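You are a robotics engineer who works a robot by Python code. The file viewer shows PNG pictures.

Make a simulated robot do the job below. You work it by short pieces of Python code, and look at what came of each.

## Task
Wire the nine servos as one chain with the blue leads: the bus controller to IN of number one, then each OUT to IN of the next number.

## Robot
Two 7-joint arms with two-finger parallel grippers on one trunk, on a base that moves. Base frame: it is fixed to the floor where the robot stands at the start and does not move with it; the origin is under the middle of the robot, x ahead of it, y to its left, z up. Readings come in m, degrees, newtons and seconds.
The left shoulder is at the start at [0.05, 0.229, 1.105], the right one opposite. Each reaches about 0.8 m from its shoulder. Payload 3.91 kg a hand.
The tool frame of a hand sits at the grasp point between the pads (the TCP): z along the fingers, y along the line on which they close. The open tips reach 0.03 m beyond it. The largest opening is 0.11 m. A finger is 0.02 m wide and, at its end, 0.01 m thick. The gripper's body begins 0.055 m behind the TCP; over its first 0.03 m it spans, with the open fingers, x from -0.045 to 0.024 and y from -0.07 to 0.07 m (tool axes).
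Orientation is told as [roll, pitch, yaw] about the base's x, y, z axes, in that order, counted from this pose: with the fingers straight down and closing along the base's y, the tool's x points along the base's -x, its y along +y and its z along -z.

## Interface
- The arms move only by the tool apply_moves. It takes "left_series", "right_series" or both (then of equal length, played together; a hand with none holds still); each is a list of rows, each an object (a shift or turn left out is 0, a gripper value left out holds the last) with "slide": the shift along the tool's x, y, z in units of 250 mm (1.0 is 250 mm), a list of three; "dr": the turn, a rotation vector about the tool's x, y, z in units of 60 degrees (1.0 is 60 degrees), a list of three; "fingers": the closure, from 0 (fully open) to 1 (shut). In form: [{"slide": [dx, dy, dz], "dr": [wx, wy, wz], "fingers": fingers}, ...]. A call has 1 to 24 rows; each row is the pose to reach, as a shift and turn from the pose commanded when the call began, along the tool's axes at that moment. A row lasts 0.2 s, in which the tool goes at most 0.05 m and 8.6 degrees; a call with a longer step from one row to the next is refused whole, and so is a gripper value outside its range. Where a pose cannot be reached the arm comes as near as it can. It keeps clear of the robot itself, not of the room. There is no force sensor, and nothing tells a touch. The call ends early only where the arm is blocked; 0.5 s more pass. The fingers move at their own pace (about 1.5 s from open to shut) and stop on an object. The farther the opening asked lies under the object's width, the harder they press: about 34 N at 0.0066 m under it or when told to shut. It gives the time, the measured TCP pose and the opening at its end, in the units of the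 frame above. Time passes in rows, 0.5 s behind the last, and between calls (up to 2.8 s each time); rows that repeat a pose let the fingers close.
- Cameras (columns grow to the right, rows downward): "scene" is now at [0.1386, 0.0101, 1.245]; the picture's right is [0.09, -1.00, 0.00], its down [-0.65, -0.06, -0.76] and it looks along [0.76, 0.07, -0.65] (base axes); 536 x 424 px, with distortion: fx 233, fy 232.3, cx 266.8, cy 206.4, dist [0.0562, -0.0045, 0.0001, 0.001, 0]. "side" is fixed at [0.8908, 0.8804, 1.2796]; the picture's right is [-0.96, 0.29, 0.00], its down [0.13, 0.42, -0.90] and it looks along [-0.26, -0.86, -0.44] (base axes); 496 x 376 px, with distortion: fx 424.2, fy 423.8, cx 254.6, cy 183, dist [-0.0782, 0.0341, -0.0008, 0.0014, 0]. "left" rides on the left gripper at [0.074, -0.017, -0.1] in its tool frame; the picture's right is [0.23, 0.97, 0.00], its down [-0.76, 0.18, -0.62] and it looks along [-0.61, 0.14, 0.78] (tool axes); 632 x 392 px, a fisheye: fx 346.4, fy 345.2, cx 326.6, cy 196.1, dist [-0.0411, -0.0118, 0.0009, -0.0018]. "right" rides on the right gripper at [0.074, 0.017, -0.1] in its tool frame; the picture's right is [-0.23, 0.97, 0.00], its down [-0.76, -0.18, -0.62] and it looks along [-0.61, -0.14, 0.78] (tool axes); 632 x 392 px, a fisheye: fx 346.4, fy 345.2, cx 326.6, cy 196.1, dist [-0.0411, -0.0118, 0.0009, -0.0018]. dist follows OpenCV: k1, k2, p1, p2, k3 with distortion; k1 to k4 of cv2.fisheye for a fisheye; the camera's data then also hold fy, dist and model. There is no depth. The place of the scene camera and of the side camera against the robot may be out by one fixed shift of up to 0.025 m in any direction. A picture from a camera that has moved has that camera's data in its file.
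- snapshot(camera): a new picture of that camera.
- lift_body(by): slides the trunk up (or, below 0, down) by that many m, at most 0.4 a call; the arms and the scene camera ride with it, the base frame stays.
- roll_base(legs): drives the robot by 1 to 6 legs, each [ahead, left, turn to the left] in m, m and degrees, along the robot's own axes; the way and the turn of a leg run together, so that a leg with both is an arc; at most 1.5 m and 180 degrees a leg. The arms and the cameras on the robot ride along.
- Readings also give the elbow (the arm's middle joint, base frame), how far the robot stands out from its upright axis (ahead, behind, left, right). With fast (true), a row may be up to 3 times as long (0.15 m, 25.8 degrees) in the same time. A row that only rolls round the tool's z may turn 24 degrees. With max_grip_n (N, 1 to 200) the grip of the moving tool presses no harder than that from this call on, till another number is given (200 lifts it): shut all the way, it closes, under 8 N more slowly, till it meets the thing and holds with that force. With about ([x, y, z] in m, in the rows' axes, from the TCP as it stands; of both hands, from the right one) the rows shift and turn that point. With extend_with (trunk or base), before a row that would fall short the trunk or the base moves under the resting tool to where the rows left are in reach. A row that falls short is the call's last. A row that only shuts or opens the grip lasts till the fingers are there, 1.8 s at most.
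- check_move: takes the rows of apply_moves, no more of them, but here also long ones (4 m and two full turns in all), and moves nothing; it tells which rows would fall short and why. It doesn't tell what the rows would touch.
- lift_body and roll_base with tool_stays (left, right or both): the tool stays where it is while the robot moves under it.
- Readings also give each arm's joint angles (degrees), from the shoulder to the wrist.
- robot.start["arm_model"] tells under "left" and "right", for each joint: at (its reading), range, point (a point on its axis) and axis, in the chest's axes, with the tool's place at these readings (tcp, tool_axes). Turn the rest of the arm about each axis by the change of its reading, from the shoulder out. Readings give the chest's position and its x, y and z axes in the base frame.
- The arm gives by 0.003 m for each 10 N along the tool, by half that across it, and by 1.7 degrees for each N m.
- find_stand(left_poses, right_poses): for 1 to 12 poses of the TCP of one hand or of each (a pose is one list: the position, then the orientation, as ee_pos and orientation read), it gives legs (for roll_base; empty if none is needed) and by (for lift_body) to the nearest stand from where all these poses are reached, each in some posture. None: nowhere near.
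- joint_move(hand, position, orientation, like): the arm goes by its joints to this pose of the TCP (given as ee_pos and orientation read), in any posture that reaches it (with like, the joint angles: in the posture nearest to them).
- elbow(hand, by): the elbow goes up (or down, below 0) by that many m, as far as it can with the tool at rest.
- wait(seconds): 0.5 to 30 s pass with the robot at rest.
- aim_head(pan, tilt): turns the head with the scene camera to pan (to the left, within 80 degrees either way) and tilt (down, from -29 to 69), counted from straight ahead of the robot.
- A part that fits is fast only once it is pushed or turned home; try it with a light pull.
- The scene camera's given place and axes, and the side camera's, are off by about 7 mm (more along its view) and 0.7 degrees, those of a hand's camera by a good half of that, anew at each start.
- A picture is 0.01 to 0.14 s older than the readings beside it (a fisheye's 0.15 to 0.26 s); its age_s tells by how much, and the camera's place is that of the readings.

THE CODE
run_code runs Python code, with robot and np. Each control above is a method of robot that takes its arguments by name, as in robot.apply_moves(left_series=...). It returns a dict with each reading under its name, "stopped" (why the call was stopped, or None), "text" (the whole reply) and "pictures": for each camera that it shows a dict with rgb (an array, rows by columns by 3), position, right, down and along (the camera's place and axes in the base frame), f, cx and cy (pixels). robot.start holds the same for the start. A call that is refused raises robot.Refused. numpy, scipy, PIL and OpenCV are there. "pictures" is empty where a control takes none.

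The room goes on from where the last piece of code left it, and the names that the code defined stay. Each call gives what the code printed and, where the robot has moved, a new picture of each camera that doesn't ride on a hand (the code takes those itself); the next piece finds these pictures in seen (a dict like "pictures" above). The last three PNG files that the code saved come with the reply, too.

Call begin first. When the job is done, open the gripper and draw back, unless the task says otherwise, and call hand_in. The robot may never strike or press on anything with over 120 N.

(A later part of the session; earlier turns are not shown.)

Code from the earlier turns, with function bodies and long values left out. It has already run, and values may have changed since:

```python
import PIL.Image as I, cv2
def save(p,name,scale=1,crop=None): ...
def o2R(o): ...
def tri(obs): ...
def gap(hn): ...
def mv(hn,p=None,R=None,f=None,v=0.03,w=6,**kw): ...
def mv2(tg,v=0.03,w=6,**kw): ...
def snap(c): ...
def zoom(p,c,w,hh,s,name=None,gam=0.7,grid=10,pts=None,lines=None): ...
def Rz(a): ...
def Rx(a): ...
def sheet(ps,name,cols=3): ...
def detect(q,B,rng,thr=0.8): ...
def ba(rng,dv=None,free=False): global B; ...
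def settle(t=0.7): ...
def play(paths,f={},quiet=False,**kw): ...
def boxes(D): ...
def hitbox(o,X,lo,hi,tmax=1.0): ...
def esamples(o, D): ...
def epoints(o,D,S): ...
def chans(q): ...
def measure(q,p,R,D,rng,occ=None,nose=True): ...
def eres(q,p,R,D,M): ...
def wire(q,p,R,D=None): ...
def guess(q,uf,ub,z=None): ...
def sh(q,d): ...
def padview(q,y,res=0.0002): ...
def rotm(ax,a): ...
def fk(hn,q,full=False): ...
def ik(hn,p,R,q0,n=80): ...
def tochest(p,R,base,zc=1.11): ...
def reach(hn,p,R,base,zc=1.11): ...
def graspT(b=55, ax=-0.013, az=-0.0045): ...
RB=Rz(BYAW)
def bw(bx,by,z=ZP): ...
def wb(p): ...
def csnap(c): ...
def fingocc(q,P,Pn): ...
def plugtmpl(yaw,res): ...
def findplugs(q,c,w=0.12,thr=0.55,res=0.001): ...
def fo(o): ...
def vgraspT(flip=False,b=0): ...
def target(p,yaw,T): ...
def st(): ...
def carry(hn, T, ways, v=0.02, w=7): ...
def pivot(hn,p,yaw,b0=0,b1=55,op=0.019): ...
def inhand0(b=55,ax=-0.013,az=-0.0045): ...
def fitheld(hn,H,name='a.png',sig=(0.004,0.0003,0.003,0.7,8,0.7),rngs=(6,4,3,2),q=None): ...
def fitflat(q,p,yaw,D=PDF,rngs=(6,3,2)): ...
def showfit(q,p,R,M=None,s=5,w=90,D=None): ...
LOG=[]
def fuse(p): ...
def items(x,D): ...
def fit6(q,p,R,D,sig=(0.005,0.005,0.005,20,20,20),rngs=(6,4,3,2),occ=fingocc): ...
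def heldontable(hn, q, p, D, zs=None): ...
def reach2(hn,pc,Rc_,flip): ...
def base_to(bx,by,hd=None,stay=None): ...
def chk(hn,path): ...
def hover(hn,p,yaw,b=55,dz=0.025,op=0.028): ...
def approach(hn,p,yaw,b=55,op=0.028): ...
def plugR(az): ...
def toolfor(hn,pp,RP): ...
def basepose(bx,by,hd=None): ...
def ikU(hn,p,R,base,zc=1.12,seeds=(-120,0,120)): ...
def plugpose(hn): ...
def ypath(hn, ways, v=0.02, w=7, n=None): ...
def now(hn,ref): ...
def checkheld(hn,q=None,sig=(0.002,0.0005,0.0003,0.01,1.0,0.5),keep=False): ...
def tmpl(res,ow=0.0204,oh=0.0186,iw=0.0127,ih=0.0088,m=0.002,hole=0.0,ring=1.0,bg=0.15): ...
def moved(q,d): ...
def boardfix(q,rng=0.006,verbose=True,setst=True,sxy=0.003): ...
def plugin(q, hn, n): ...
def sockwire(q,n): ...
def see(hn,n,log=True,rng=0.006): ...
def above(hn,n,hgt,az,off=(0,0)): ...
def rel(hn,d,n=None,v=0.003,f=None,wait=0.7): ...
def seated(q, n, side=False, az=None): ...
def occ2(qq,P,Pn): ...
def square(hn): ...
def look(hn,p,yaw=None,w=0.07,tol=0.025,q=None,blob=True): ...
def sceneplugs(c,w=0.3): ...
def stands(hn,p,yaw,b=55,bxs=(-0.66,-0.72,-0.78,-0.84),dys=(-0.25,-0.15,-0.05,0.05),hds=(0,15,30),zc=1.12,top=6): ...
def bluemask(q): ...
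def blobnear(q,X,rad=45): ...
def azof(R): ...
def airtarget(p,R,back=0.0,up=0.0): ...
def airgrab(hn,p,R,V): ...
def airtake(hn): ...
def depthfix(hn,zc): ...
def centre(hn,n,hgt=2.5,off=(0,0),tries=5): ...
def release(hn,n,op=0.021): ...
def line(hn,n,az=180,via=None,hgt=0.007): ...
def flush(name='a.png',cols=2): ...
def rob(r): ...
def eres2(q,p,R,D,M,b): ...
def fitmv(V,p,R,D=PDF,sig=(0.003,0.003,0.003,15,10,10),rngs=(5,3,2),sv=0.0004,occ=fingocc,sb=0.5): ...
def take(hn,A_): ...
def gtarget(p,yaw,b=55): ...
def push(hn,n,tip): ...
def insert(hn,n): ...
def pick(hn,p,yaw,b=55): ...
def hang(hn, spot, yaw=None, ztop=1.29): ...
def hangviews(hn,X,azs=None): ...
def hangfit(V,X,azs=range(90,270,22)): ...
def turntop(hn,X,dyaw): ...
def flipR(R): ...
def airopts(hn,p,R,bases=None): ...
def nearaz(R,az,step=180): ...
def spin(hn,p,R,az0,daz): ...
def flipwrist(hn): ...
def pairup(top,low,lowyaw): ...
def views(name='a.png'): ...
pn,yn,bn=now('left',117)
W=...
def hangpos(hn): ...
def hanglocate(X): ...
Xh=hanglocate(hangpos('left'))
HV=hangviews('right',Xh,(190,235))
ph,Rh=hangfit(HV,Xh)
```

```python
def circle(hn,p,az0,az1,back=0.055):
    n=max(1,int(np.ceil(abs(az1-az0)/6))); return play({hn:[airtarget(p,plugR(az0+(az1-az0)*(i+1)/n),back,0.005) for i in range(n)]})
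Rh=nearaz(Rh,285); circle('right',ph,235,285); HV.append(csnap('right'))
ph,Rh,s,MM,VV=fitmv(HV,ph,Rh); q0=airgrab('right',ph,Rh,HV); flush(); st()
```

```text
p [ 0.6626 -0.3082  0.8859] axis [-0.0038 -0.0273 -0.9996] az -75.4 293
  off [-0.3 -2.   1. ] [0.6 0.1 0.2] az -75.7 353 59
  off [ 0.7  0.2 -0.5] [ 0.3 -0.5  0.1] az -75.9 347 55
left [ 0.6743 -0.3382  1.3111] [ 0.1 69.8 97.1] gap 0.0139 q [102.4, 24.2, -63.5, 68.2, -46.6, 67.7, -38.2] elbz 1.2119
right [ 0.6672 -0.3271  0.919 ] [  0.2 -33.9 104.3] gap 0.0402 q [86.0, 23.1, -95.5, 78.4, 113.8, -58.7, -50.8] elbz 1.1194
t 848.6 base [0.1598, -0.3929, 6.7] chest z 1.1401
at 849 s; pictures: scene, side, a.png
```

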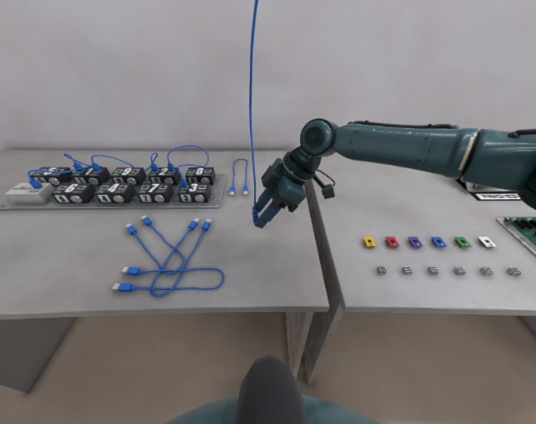

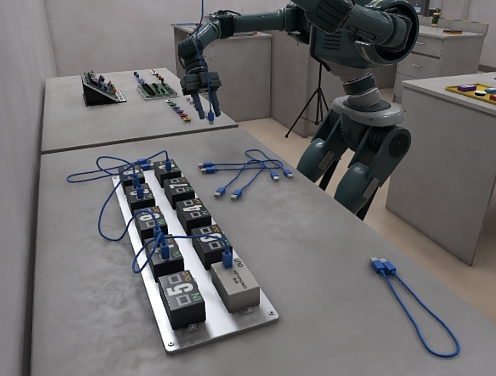

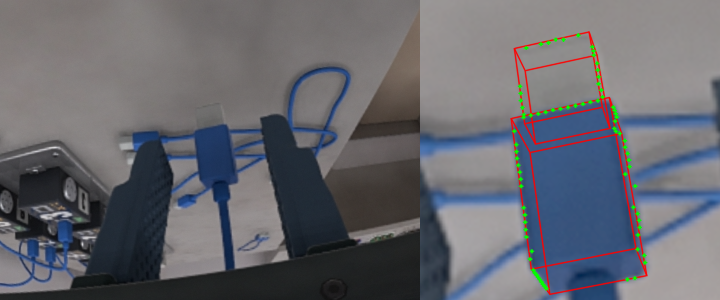

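```python
airtake('right'); pairup('left','right',105)
checkheld('left',sig=(0.002,0.001,1e-5,0.01,0.01,0.01),keep=True); checkheld('right',sig=(0.002,0.001,1e-5,0.01,0.01,0.01))
flush('b.png')
if 0.0135<gap('right')<0.0144:
    base_to(-0.66,-0.12)
    mv2({'right':above('right','3o',0.10,180,(-0.02,0)),'left':above('left','4o',0.12,180,(-0.05,0))},v=0.02)
    mv2({'right':above('right','3o',0.03,180,(0,0)),'left':above('left','4o',0.09,180,(-0.05,0))},v=0.015)
    line('right','3o'); flush()
```

```text
check right shift [ 0.2689  0.1716 -0.0001] rot [0. 0. 0.] err 0.14 28 gap 0.0137
[ 3.1197 -0.1716 38.6221] 35.47330040974617
check left shift [-0.1715 -0.063  -0.    ] rot [-0.  0.  0.] err 0.19 37 gap 0.0139
check right shift [ 0.1613 -0.1429 -0.    ] rot [ 0.  0. -0.] err 0.12 38 gap 0.0137
base [-0.6591 -0.1237] 7.5 0]
SHORT left 0.0031 0.3
fix [ 0.3 -0.2 -0.5] [ 0.01 -0.01  0.07] ['7i', '7o', '9o', '8i'] rms 0.02
  tip [ 0.55 -0.51  5.04] tilt [ 0.34 -0.42] turn -0.12 gap 0.0137
at 874 s; pictures: scene, side, b.png, a.png
```

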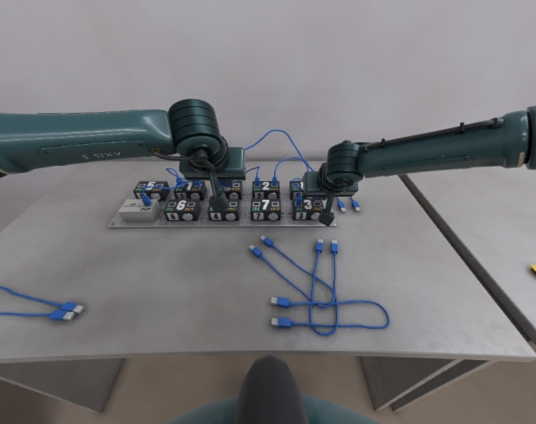

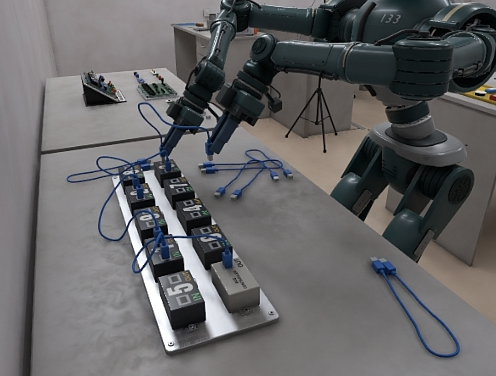

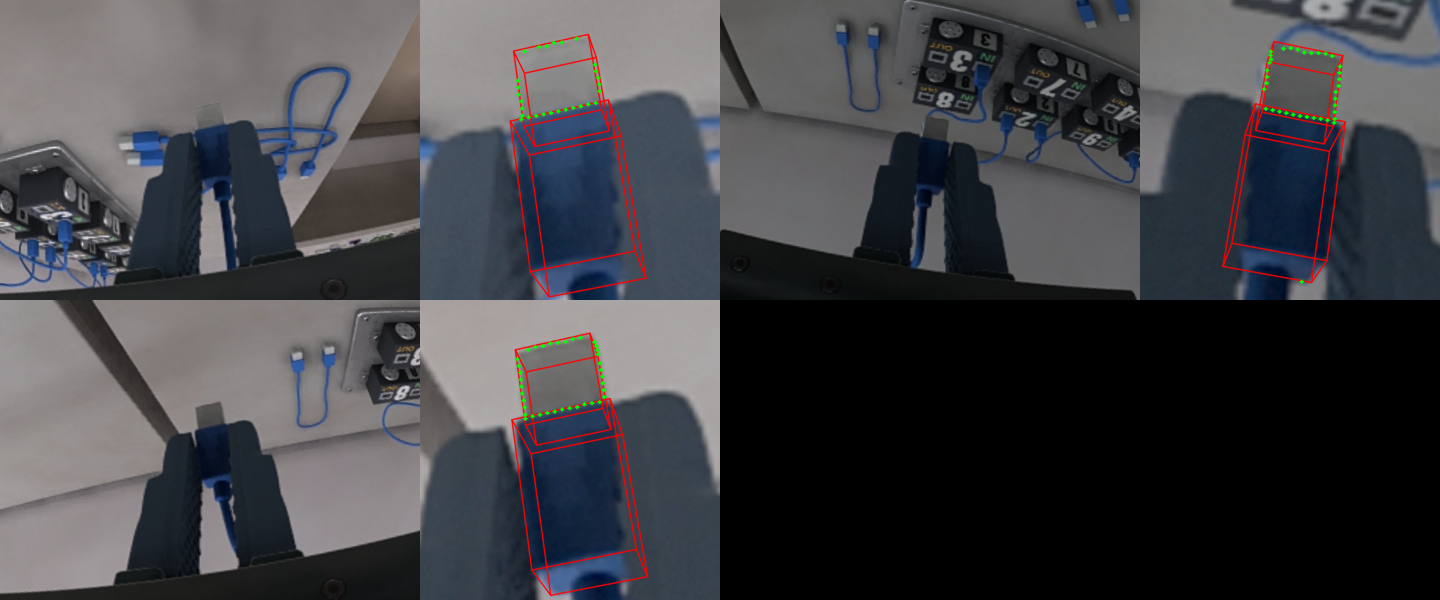

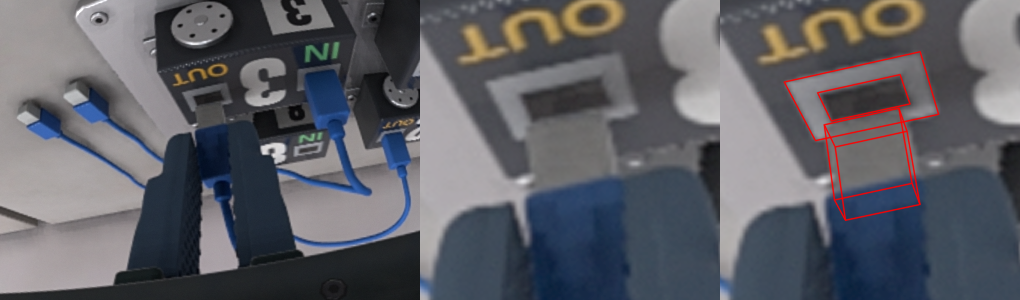

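```python
ok=insert('right','3o')
if ok:
    release('right','3o'); mv('right',bw(-0.2,-0.38,1.04),o2R([0,-20,7]))
    mv('left',*above('left','4o',0.04,180,(-0.12,-0.03)),v=0.015); mv('left',*above('left','4i',0.025,180,(-0.04,0)),v=0.012); line('left','4i')
flush()
```

```text
centred [-0.36  0.36  2.25] [ 0.4 -0.4] -0.2 ['7i', '7o', '9o', '8i']
-2.2>(-0.0 -0.6 -1.5) -3.4>(0.0 -0.5 -1.6) -4.6>(-0.0 -0.3 -3.1) -10.6>(-0.1 -0.3 -6.7) -13.6>(0.1 -0.4 -7.9) -16.6>(-0.0 -0.6 -11.2) -19.6>(0.1 -0.3 -12.6) -22.6>(0.2 -0.4 -12.8) -12.0>(0.1 -0.2 -12.8)
HOME -12.79
seat 3o [-0.98 -0.19  0.97] err 0.34 76
fix [-0.7  0.3 -0.4] [-0.    0.01  0.  ] ['6i', '6o', '4o', '7i', '7o', '9o'] rms 0.07
  tip [ 1.44 -0.45  4.84] tilt [ 0.21 -0.16] turn 0.21 gap 0.0139
at 914 s; pictures: scene, side, a.png
```

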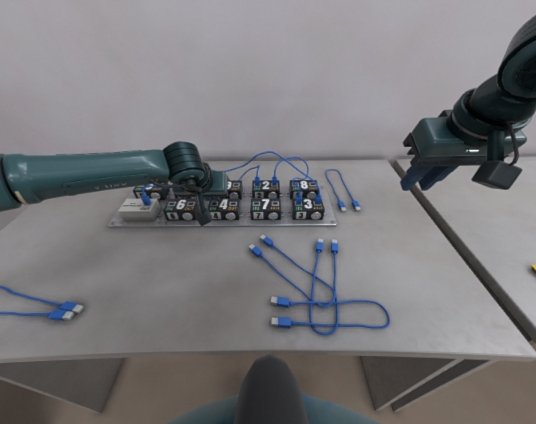

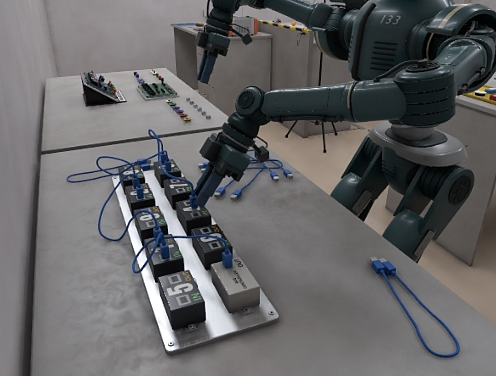

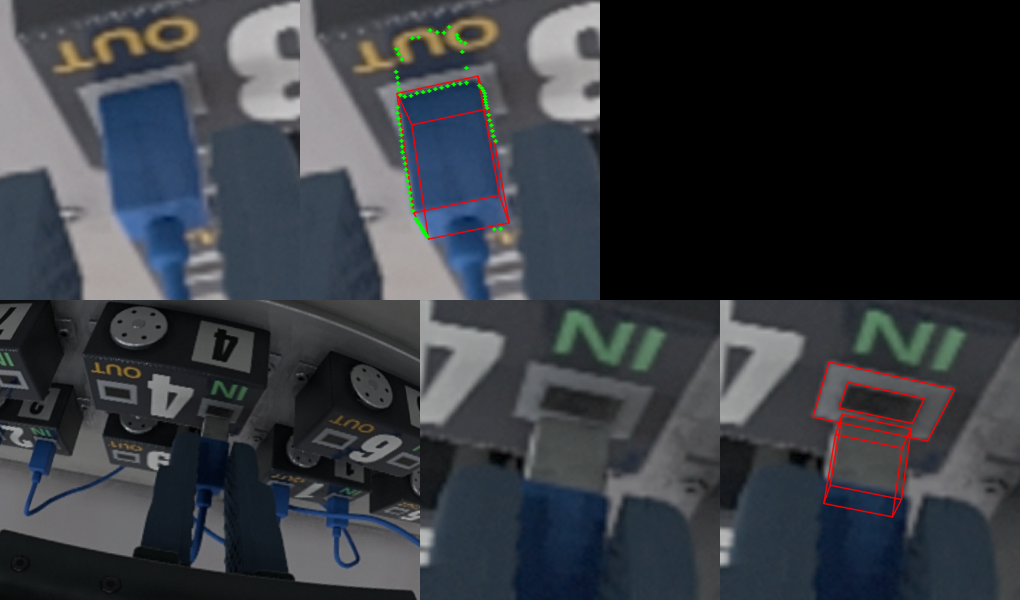

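```python
ok=insert('left','4i')
if ok:
    release('left','4i'); mv('left',bw(-0.05,0.0,1.06),o2R([0,0,7]),f=0); LOG.append(csnap('left')['rgb'][:300]); mv('left',bw(-0.2,0.15,1.05),o2R([0,0,40]))
flush()
```

```text
centred [0.79 0.31 2.17] [ 0.2 -0.2] 0.2 ['6i', '6o', '4o', '7i', '7o', '9o']
-2.2>(0.6 0.4 -0.7) -3.4>(-0.3 0.6 -2.6) -4.6>(-0.3 0.6 -2.6) -5.8>(-0.3 0.6 -3.0) -11.8>(-0.3 0.6 -7.1) -14.8>(-0.3 0.6 -7.9) -17.8>(-0.3 0.6 -12.0) -20.8>(-0.3 0.6 -12.5) -11.7>(-0.4 0.6 -12.5)
HOME -12.55
seat 4i [-0.15 -0.03  0.64] err 0.32 64
at 946 s; pictures: scene, side, a.png
```

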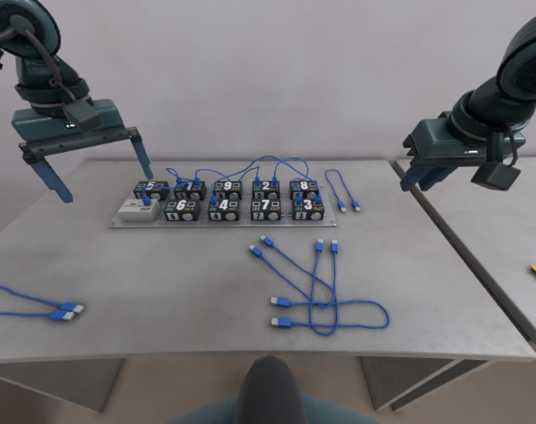

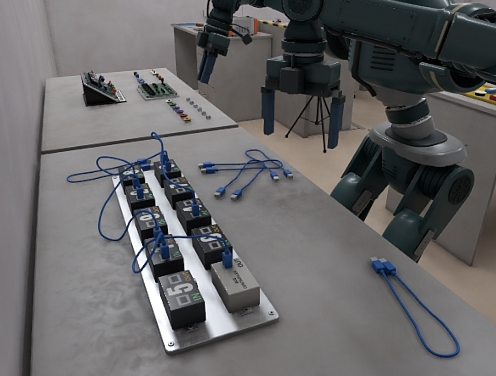

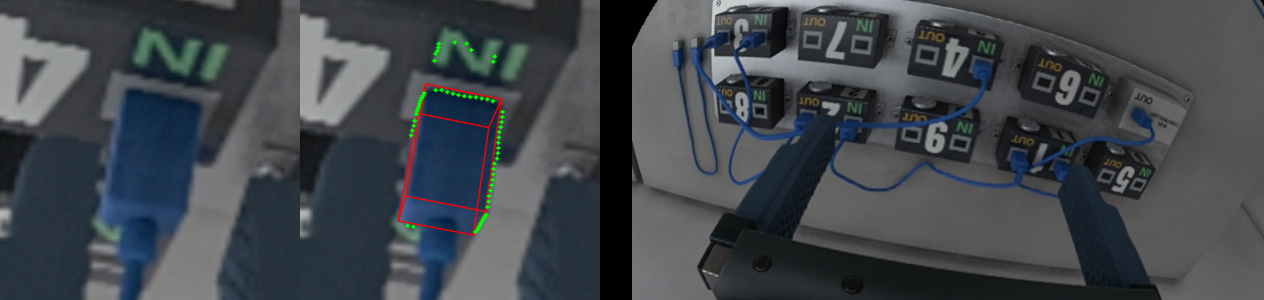

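```python
mv('left',bw(-0.24,0.20,1.12),o2R([0,-35,5])); flipwrist('left')
base_to(-0.74,-0.10)
mv('right',bw(-0.27,-0.25,1.0),o2R([0,10,-50]))
f=sceneplugs(bw(-0.31,-0.14),0.14); print([(wb(x[0]).round(3),x[1],round(x[2],2)) for x in f[:3]])
D1=max(f[:2],key=lambda x:wb(x[0])[0]); print(chk('right',[gtarget(D1[0],97,30),gtarget(D1[0],97)]))
pick('right',D1[0],97); flush(); st()
```

```text
[105.2, 79.0, -77.5, 126.7, 83.3, -86.0, 46.0] [92.2, 78.2, -63.1, 126.9, 81.9, -88.7, 45.6]
base [-0.7433 -0.0985] 6.7 0]
[(array([-0.336, -0.141]), 96.0, 1.11), (array([-0.298, -0.14 ]), 96.0, 1.1), (array([-0.281, -0.206]), 6.0, 0.88)]
every row is in reach
plug [ 0.5542 -0.0342] 86.1 flat err 0.17 sc [87. 42.] moved [-4.8 -0.1]
plug [ 0.554  -0.0339] 85.8 flat err 0.33 sc [63. 36.] moved [-0.2  0.2]
plug [ 0.5541 -0.0352] 86.0 flat err 0.24 sc [73. 33.] moved [ 0.1 -1.2]
  off [-0.3459 -0.6335 -0.2685] 0.1
held right [ 1.006  -0.0934 37.5648] a 34.99 dy -0.0 err 0.18 36 gap 0.0138
left [0.4941 0.3225 1.1219] [  0.3 -35.5   4.6] gap 0.11 q [92.3, 78.1, -63.0, 126.8, 82.1, -88.9, 45.6] elbz 1.1547
right [ 0.5524 -0.0663  0.8284] [  0.   55.  -93.9] gap 0.0138 q [71.2, 48.8, -104.4, 103.0, 122.7, -19.8, 117.5] elbz 1.0664
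t 967.6 base [0.1116, -0.0454, 6.7] chest z 1.1409
at 968 s; pictures: scene, side, a.png
```

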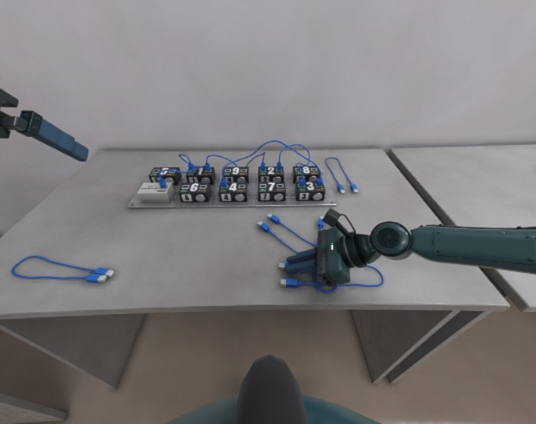

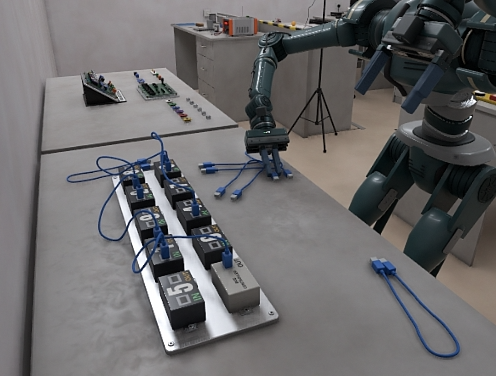

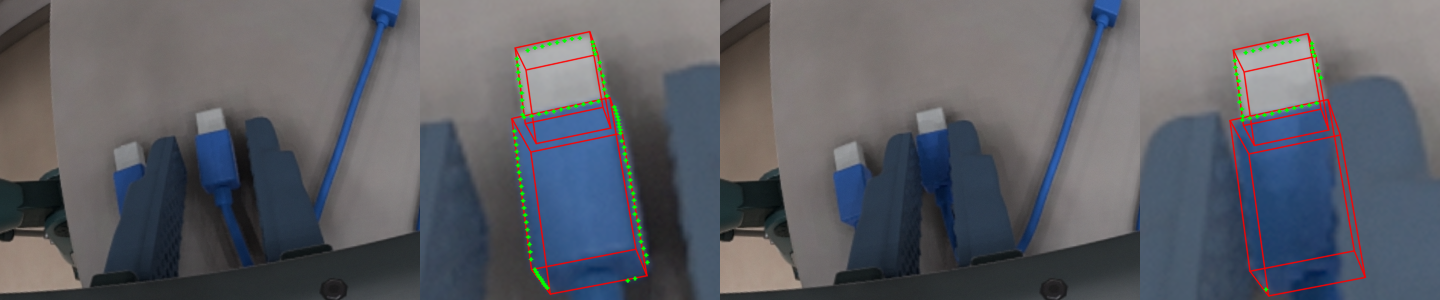

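```python
Xh=hang('right',bw(-0.25,-0.07),yaw=-70); settle(1); Xh=hanglocate(hangpos('right')); st()
HV=hangviews('left',Xh,(185,140)); ph,Rh=hangfit(HV,Xh); flush(); st()
```

```text
SHORT right 0.0036 0.4
fixed cams [0.5729 0.0235 0.9098] [-0.027 -0.02   0.021] [array([-2.6,  3.8]), array([-3.2, -2.6])]
left [0.4941 0.3225 1.1219] [  0.3 -35.5   4.6] gap 0.11 q [92.3, 78.1, -63.0, 126.8, 82.0, -88.8, 45.6] elbz 1.1514
right [0.5908 0.0708 1.3018] [ -0.8  69.7 -70.7] gap 0.0138 q [103.0, 15.9, -66.0, 62.5, 142.0, -72.8, 132.7] elbz 1.2192
t 982.8 base [0.1116, -0.0454, 6.7] chest z 1.1418
centre [0.6758 0.0174 0.8338] [array([  6. , -12.2]), array([-2. , 12.9])]
[(126, 34), (107, 34), (34, 33), (100, 33), (112, 32), (161, 29), (178, 22), (8, 22), (85, 18)]
p [0.6729 0.0173 0.8269] axis [ 0.0242 -0.0163 -0.9996] az 126.2
left [0.5408 0.092  0.9167] [ -0.1 -35.2 -39.7] gap 0.0596 q [80.2, 48.3, -93.3, 122.0, 59.2, -54.1, 35.3] elbz 1.1055
right [0.5908 0.0708 1.3018] [ -0.8  69.7 -70.7] gap 0.0138 q [102.9, 16.0, -66.0, 62.6, 142.0, -72.7, 132.7] elbz 1.2206
t 990.6 base [0.1116, -0.0454, 6.7] chest z 1.1432
at 991 s; pictures: scene, side, a.png
```

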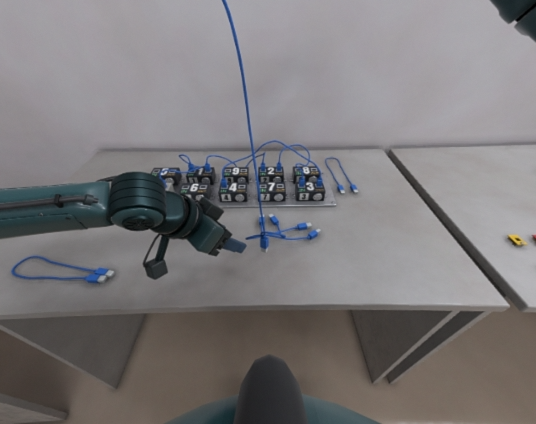

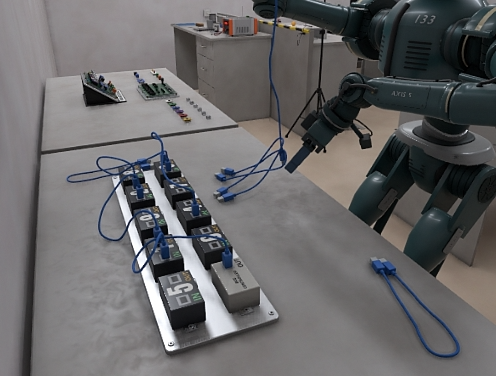

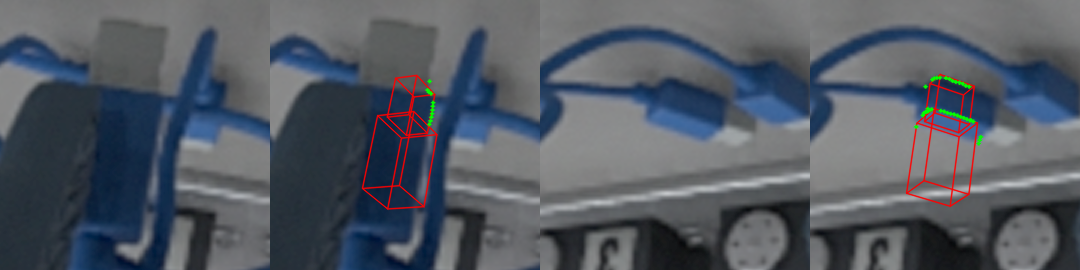

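```python
mv('left',*airtarget(Xh+[-0.01,-0.015,0],plugR(130),0.11,0.01),f=0); q=csnap('left')
sheet([HV[0],HV[1]],'b.png',2); save(q,'a.png',2); sheet([zoom(snap('scene'),(280,232),110,70,7,grid=0),zoom(snap('side'),(262,172),110,70,7,grid=0)],'c.png',2)
```

```text
at 992 s; pictures: scene, side, b.png, a.png, c.png
```

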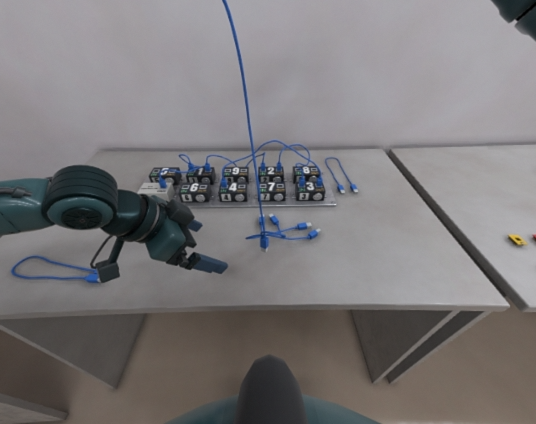

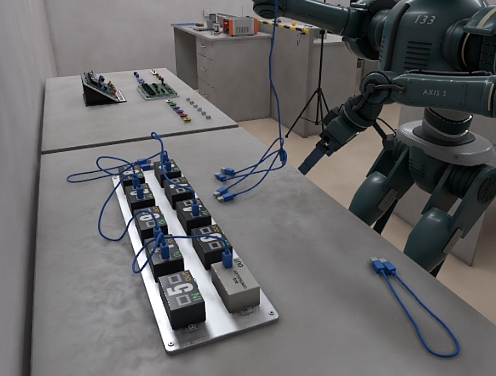

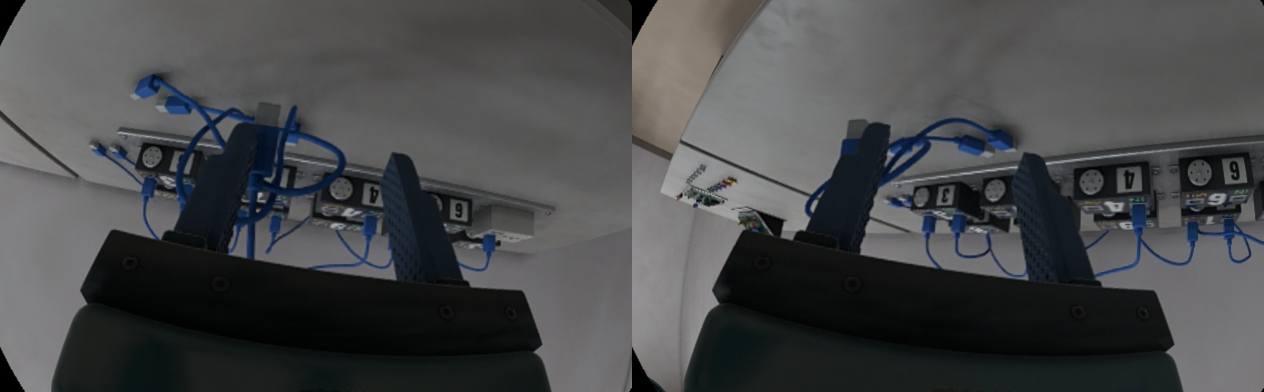

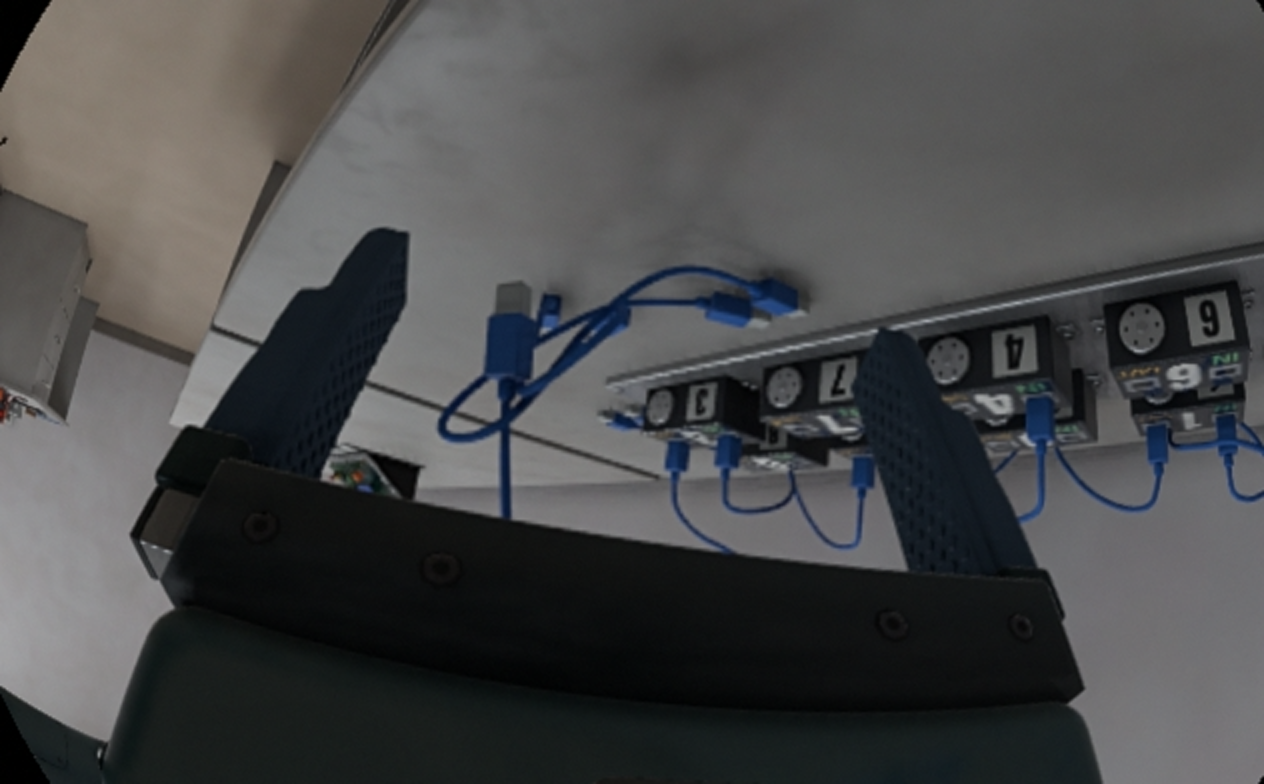

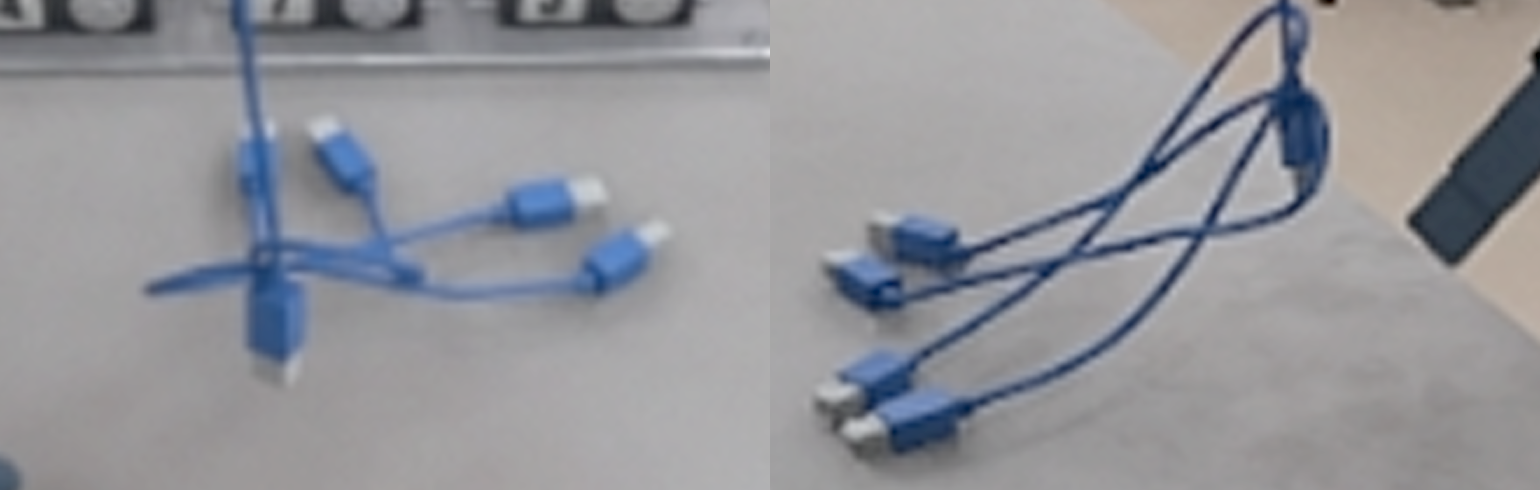

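```python
def views2(cs=(275,232),cd=(262,172)): LOG.append(np.hstack([zoom(snap('scene'),cs,110,80,4,grid=0),zoom(snap('side'),cd,110,80,4,grid=0)]))
pn,yn,bn=now('right',-70); W=[(pn,yn,bn),(pn+RB@[0.03,-0.015,-0.025],yn,bn),(pn+RB@[0.06,-0.03,-0.04],yn,bn),(pn+RB@[0.09,-0.04,-0.04],yn,bn)]
for k in range(3): play({'right':ypath('right',W[k:k+2],v=0.008)}); views2()
flush(); st()
```

```text
left [0.5075 0.126  0.9307] [ -0.3 -35.  -50.2] gap 0.1098 q [84.0, 59.4, -94.9, 126.8, 73.4, -49.6, 14.6] elbz 1.122
right [0.6845 0.0413 1.2629] [  0.5  70.  -70.2] gap 0.0138 q [102.3, 4.7, -64.5, 26.6, 139.9, -90.5, 113.9] elbz 1.2163
t 998.5 base [0.1116, -0.0454, 6.7] chest z 1.1428
at 999 s; pictures: scene, side, a.png
```

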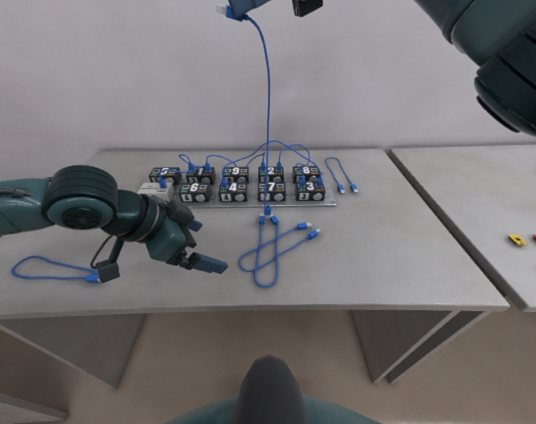

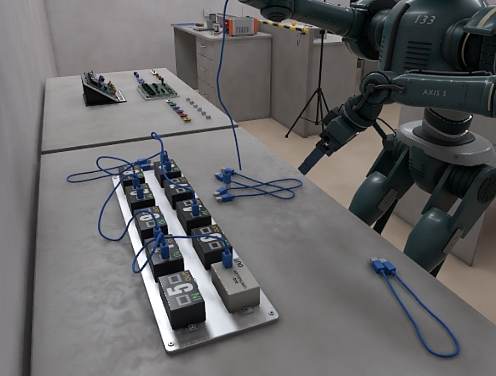

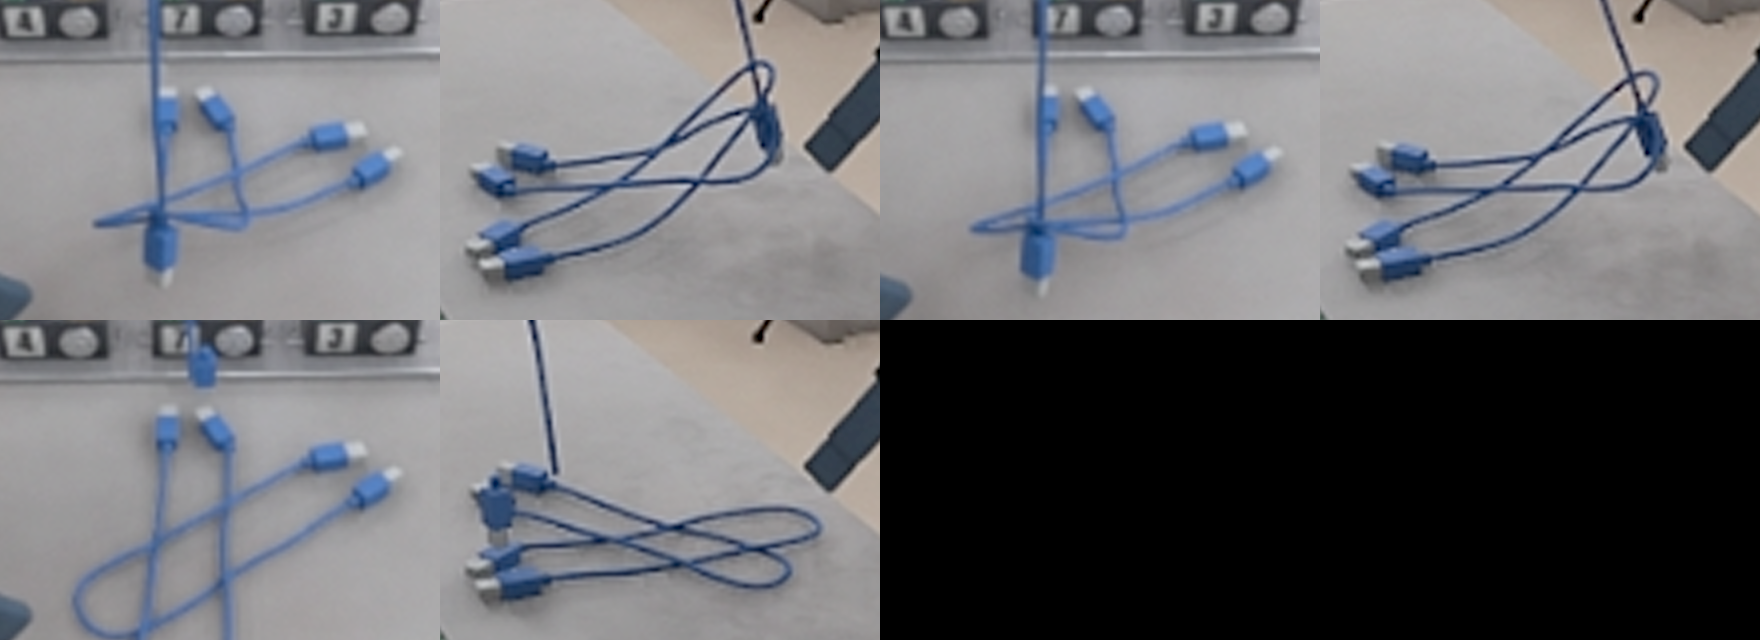

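```python
mv('left',bw(-0.30,0.22,1.0),o2R([0,-30,-20]),f=fo(0.06))
base_to(-0.72,0.0,stay='right')
pn,yn,bn=now('right',-70); play({'right':ypath('right',[(pn,yn,bn),(pn+[-0.02,0,0.04],yn,bn),(bw(-0.245,0.10,1.30),-70,70)],v=0.008)}); settle(4)
Xh=hanglocate(hangpos('right')); views2((260,235),(285,165)); flush(); st()
```

```text
base [-0.7181  0.0031] 7.0 0]
fixed cams [0.6039 0.1378 0.9024] [-0.001 -0.01   0.002] [array([ 0.8, -1.1]), array([1.1, 0.9])]
left [0.5257 0.428  1.0013] [  0.4 -29.8 -20.4] gap 0.0595 q [90.0, 82.2, -85.6, 120.8, 85.4, -64.6, 13.1] elbz 1.1477
right [0.5951 0.1748 1.3133] [  0.4  70.1 -69.6] gap 0.0138 q [101.2, 14.9, -60.4, 63.6, 136.9, -73.8, 136.1] elbz 1.2125
t 1018.9 base [0.1245, 0.0584, 7.0] chest z 1.1432
at 1019 s; pictures: scene, side, a.png
```

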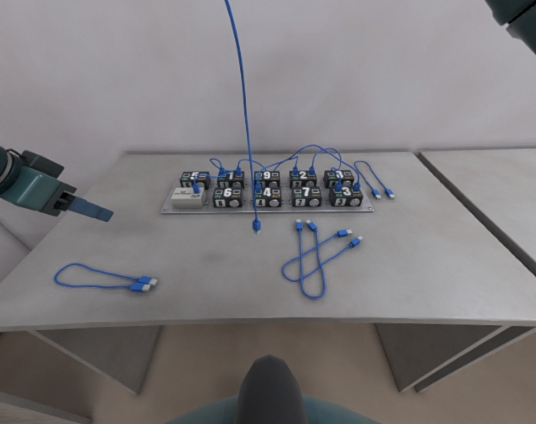

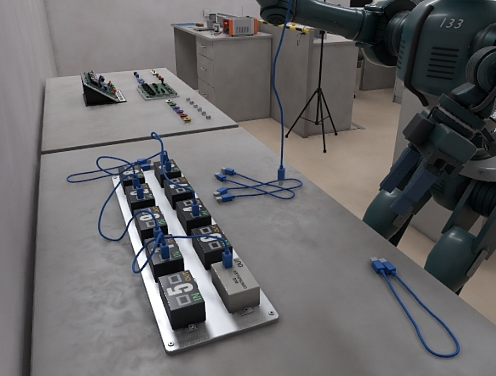

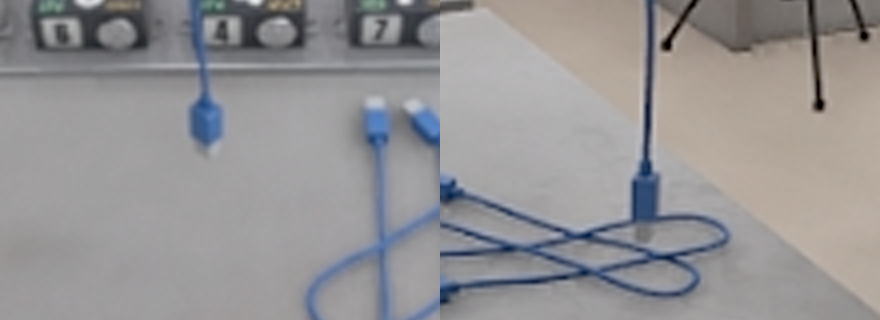

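```python
def airfind(hn,Xh):
    sg=1 if hn=='left' else -1; a0=187; a1=187-sg*45
    V=hangviews(hn,Xh,(a0,a1)); p,R=hangfit(V,Xh); R=nearaz(R,187-sg*40); az=azof(R)%360
    s=fitmv(V,p,R)[2]
    if s<100: print('poor fit',s); return None
    if abs(az-a1)>12:
        circle(hn,p,a1,az); V.append(csnap(hn)); p,R,s,MM,VV=fitmv(V,p,R)
    LOG[:]=[np.hstack(LOG[-2:])[:,:720]]; return airgrab(hn,p,R,V)
q0=airfind('left',Xh); flush(); st()
```

```text
centre [0.6034 0.1398 0.8994] [array([ 0.7, -2. ]), array([-0.1,  2.2])]
[(146, 159), (149, 157), (149, 156), (145, 156), (47, 107), (45, 101), (66, 88), (67, 88), (67, 88)]
p [0.6014 0.1411 0.8874] axis [-0.002   0.0264 -0.9996] az 146.2
p [0.6015 0.1414 0.8873] axis [-0.0091  0.0315 -0.9995] az 145.8 236
  off [ 0.1 -0.  -0.1] [ 0.1 -0.1 -0. ] az 145.8 311 77
left [0.5852 0.151  0.9208] [  1.5 -33.5 -35. ] gap 0.0394 q [86.6, 35.5, -98.4, 114.2, 58.0, -57.6, 47.2] elbz 1.1246
right [0.5948 0.175  1.3129] [  0.4  70.1 -69.5] gap 0.0138 q [102.0, 15.3, -62.0, 63.6, 138.5, -73.1, 135.5] elbz 1.2164
t 1031.7 base [0.1245, 0.0584, 7.0] chest z 1.1431
at 1032 s; pictures: scene, side, a.png
```

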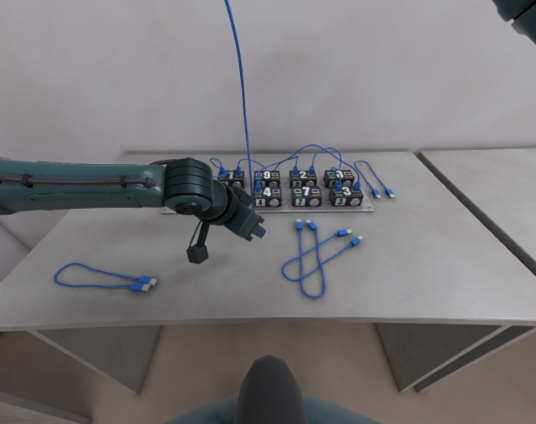

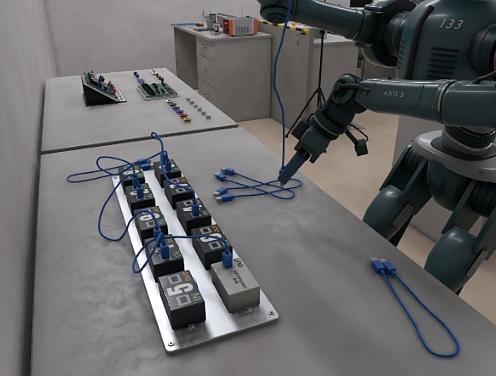

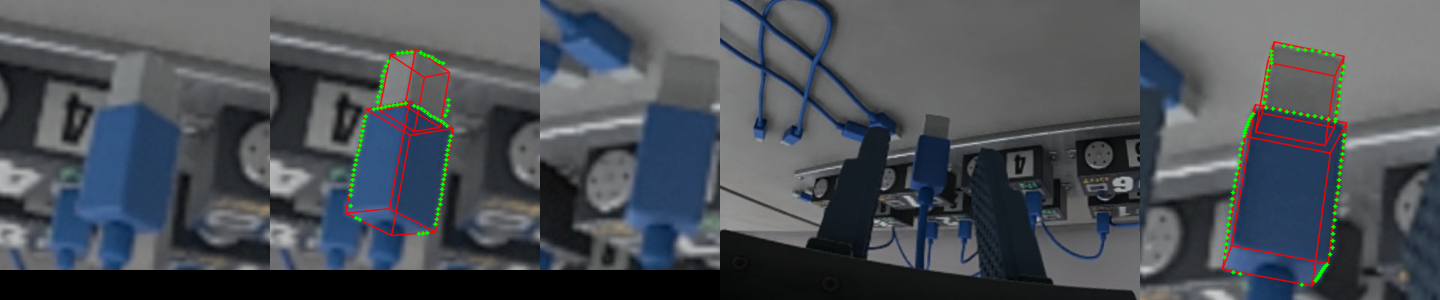

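```python
airtake('left'); pairup('right','left',-35)
checkheld('right',sig=(0.002,0.001,1e-5,0.01,0.01,0.01),keep=True); checkheld('left',sig=(0.002,0.001,1e-5,0.01,0.01,0.01)); LOG.clear()
if 0.0135<gap('left')<0.0144:
    base_to(-0.63,0.09)
    mv2({'right':above('right','4o',0.10,180,(-0.06,0)),'left':above('left','Co',0.13,180,(-0.04,0))},v=0.02)
    mv2({'right':above('right','4o',0.012,180,(-0.05,0)),'left':above('left','Co',0.11,180,(-0.04,0))},v=0.015)
    line('right','4o'); flush()
```

```text
check left shift [ 0.3198 -0.1704 -0.    ] rot [-0.  0. -0.] err 0.22 39 gap 0.0139
[ 2.8564  0.1704 38.0445] 35.1083046175902
check right shift [ 0.1078 -0.2776  0.0003] rot [-0.  0. -0.] err 0.31 36 gap 0.0138
check left shift [0.0063 0.4679 0.0003] rot [ 0. -0.  0.] err 0.38 35 gap 0.0139
base [-0.6351  0.0873] 6.4 0]
fix [-0.1 -0.2 -0.7] [-0.    0.02  0.02] ['6i', '6o', '7i', '7o', '5o', '9i'] rms 0.04
  tip [0.04 0.45 4.97] tilt [ 0.15 -0.18] turn 0.06 gap 0.0138
at 1058 s; pictures: scene, side, a.png
```

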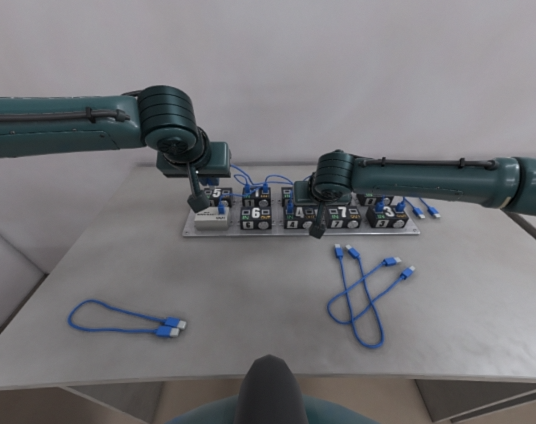

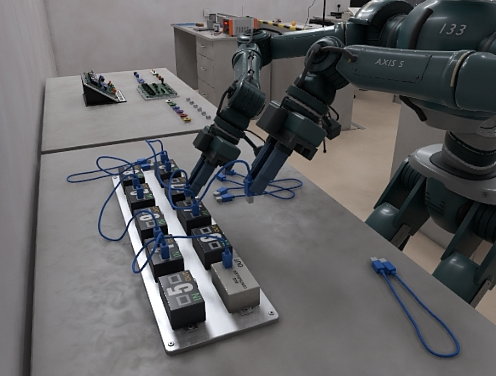

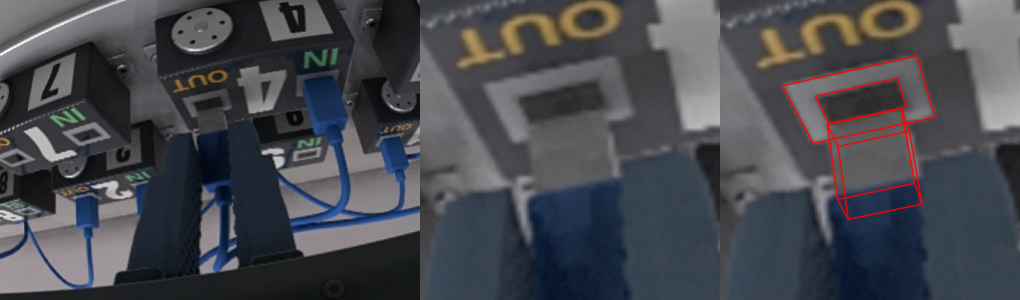

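```python
ok=insert('right','4o')
if ok:
    release('right','4o'); mv('right',bw(-0.2,-0.2,1.05),o2R([0,-20,7]))
    mv('left',*above('left','5i',0.08,180,(-0.02,-0.01)),v=0.012); mv('left',*above('left','5i',0.025,180),v=0.01); line('left','5i')
    checkheld('left',sig=(0.002,0.001,1e-5,0.01,0.01,0.01)); LOG.pop()
flush()
```

```text
centred [0.09 0.05 2.25] [ 0.1 -0.2] 0.0 ['6i', '6o', '7i', '7o', '5o', '9i']
-2.2>(-0.2 0.2 -1.5) -3.4>(-0.2 0.2 -1.6) -4.6>(-0.2 0.2 -2.5) -5.8>(-0.2 0.3 -2.9) -7.0>(-0.2 0.3 -3.6) -13.0>(-0.2 0.3 -7.3) -16.0>(-0.2 0.3 -8.2) -19.0>(-0.1 0.2 -12.1) -22.0>(-0.1 0.3 -12.8) -25.0>(-0.0 0.3 -12.9) -12.1>(-0.2 0.2 -12.9)
HOME -12.91
seat 4o [-0.24  0.03  0.28] err 0.35 69
SHORT right 0.0044 0.2
fix [0.2 0.  0. ] [-0. -0.  0.] ['5o'] rms 0.0
  tip [-0.16 -0.09  4.57] tilt [0.03 0.32] turn 0.02 gap 0.0139
check left shift [0.0339 0.0528 0.0002] rot [ 0. -0.  0.] err 0.27 37 gap 0.0139
at 1099 s; pictures: scene, side, a.png
```

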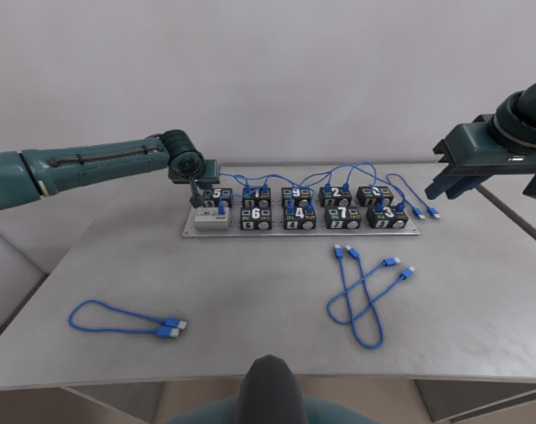

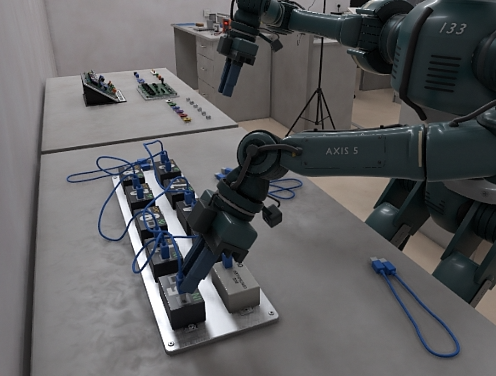

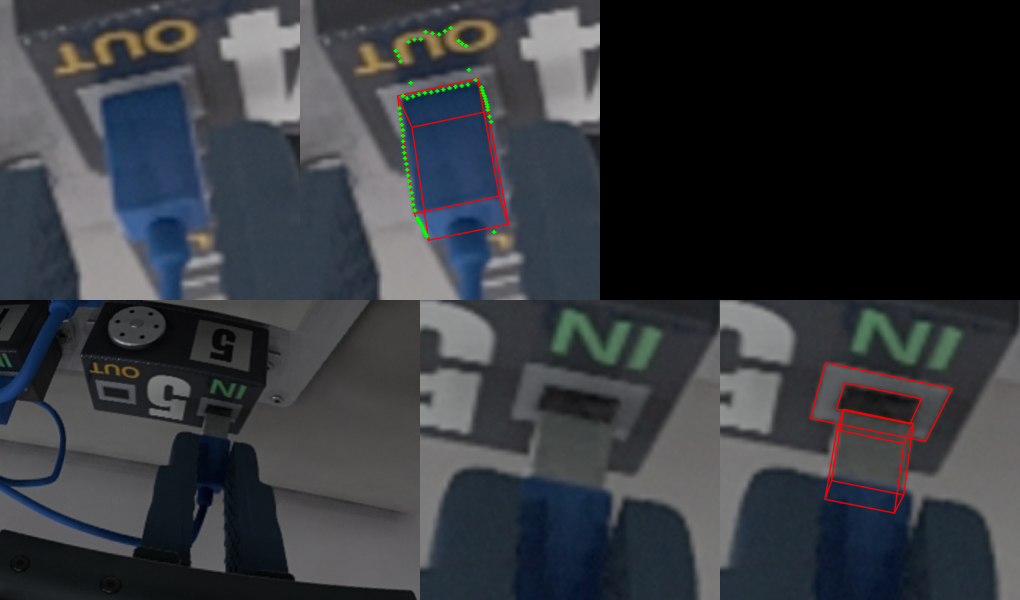

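```python
ok=insert('left','5i')
print(ok)
flush()
```

```text
centred [-1.39  1.32  4.09] [0.  0.3] 0.0 ['5o']
no sockets seen
-2.2>(-1.0 0.3 -3.0) -3.4>(-1.0 0.0 -3.3) -9.4>(-2.1 0.2 -6.5) -12.4>(-0.8 -0.1 -7.8) -15.4>(-1.1 -0.0 -11.3) -18.4>(1.3 -0.6 -13.5) -21.4>(-1.1 -0.7 -13.9) -13.1>(0.3 -0.3 -13.1)
NOT HOME -13.9
fix [1.3 0.3 0.1] [-0.   -0.    0.01] ['5o'] rms 0.0
  tip [  0.81  -0.46 -13.3 ] tilt [0.17 0.41] turn 0.16 gap 0.0139
False
at 1120 s; pictures: scene, side, a.png
```

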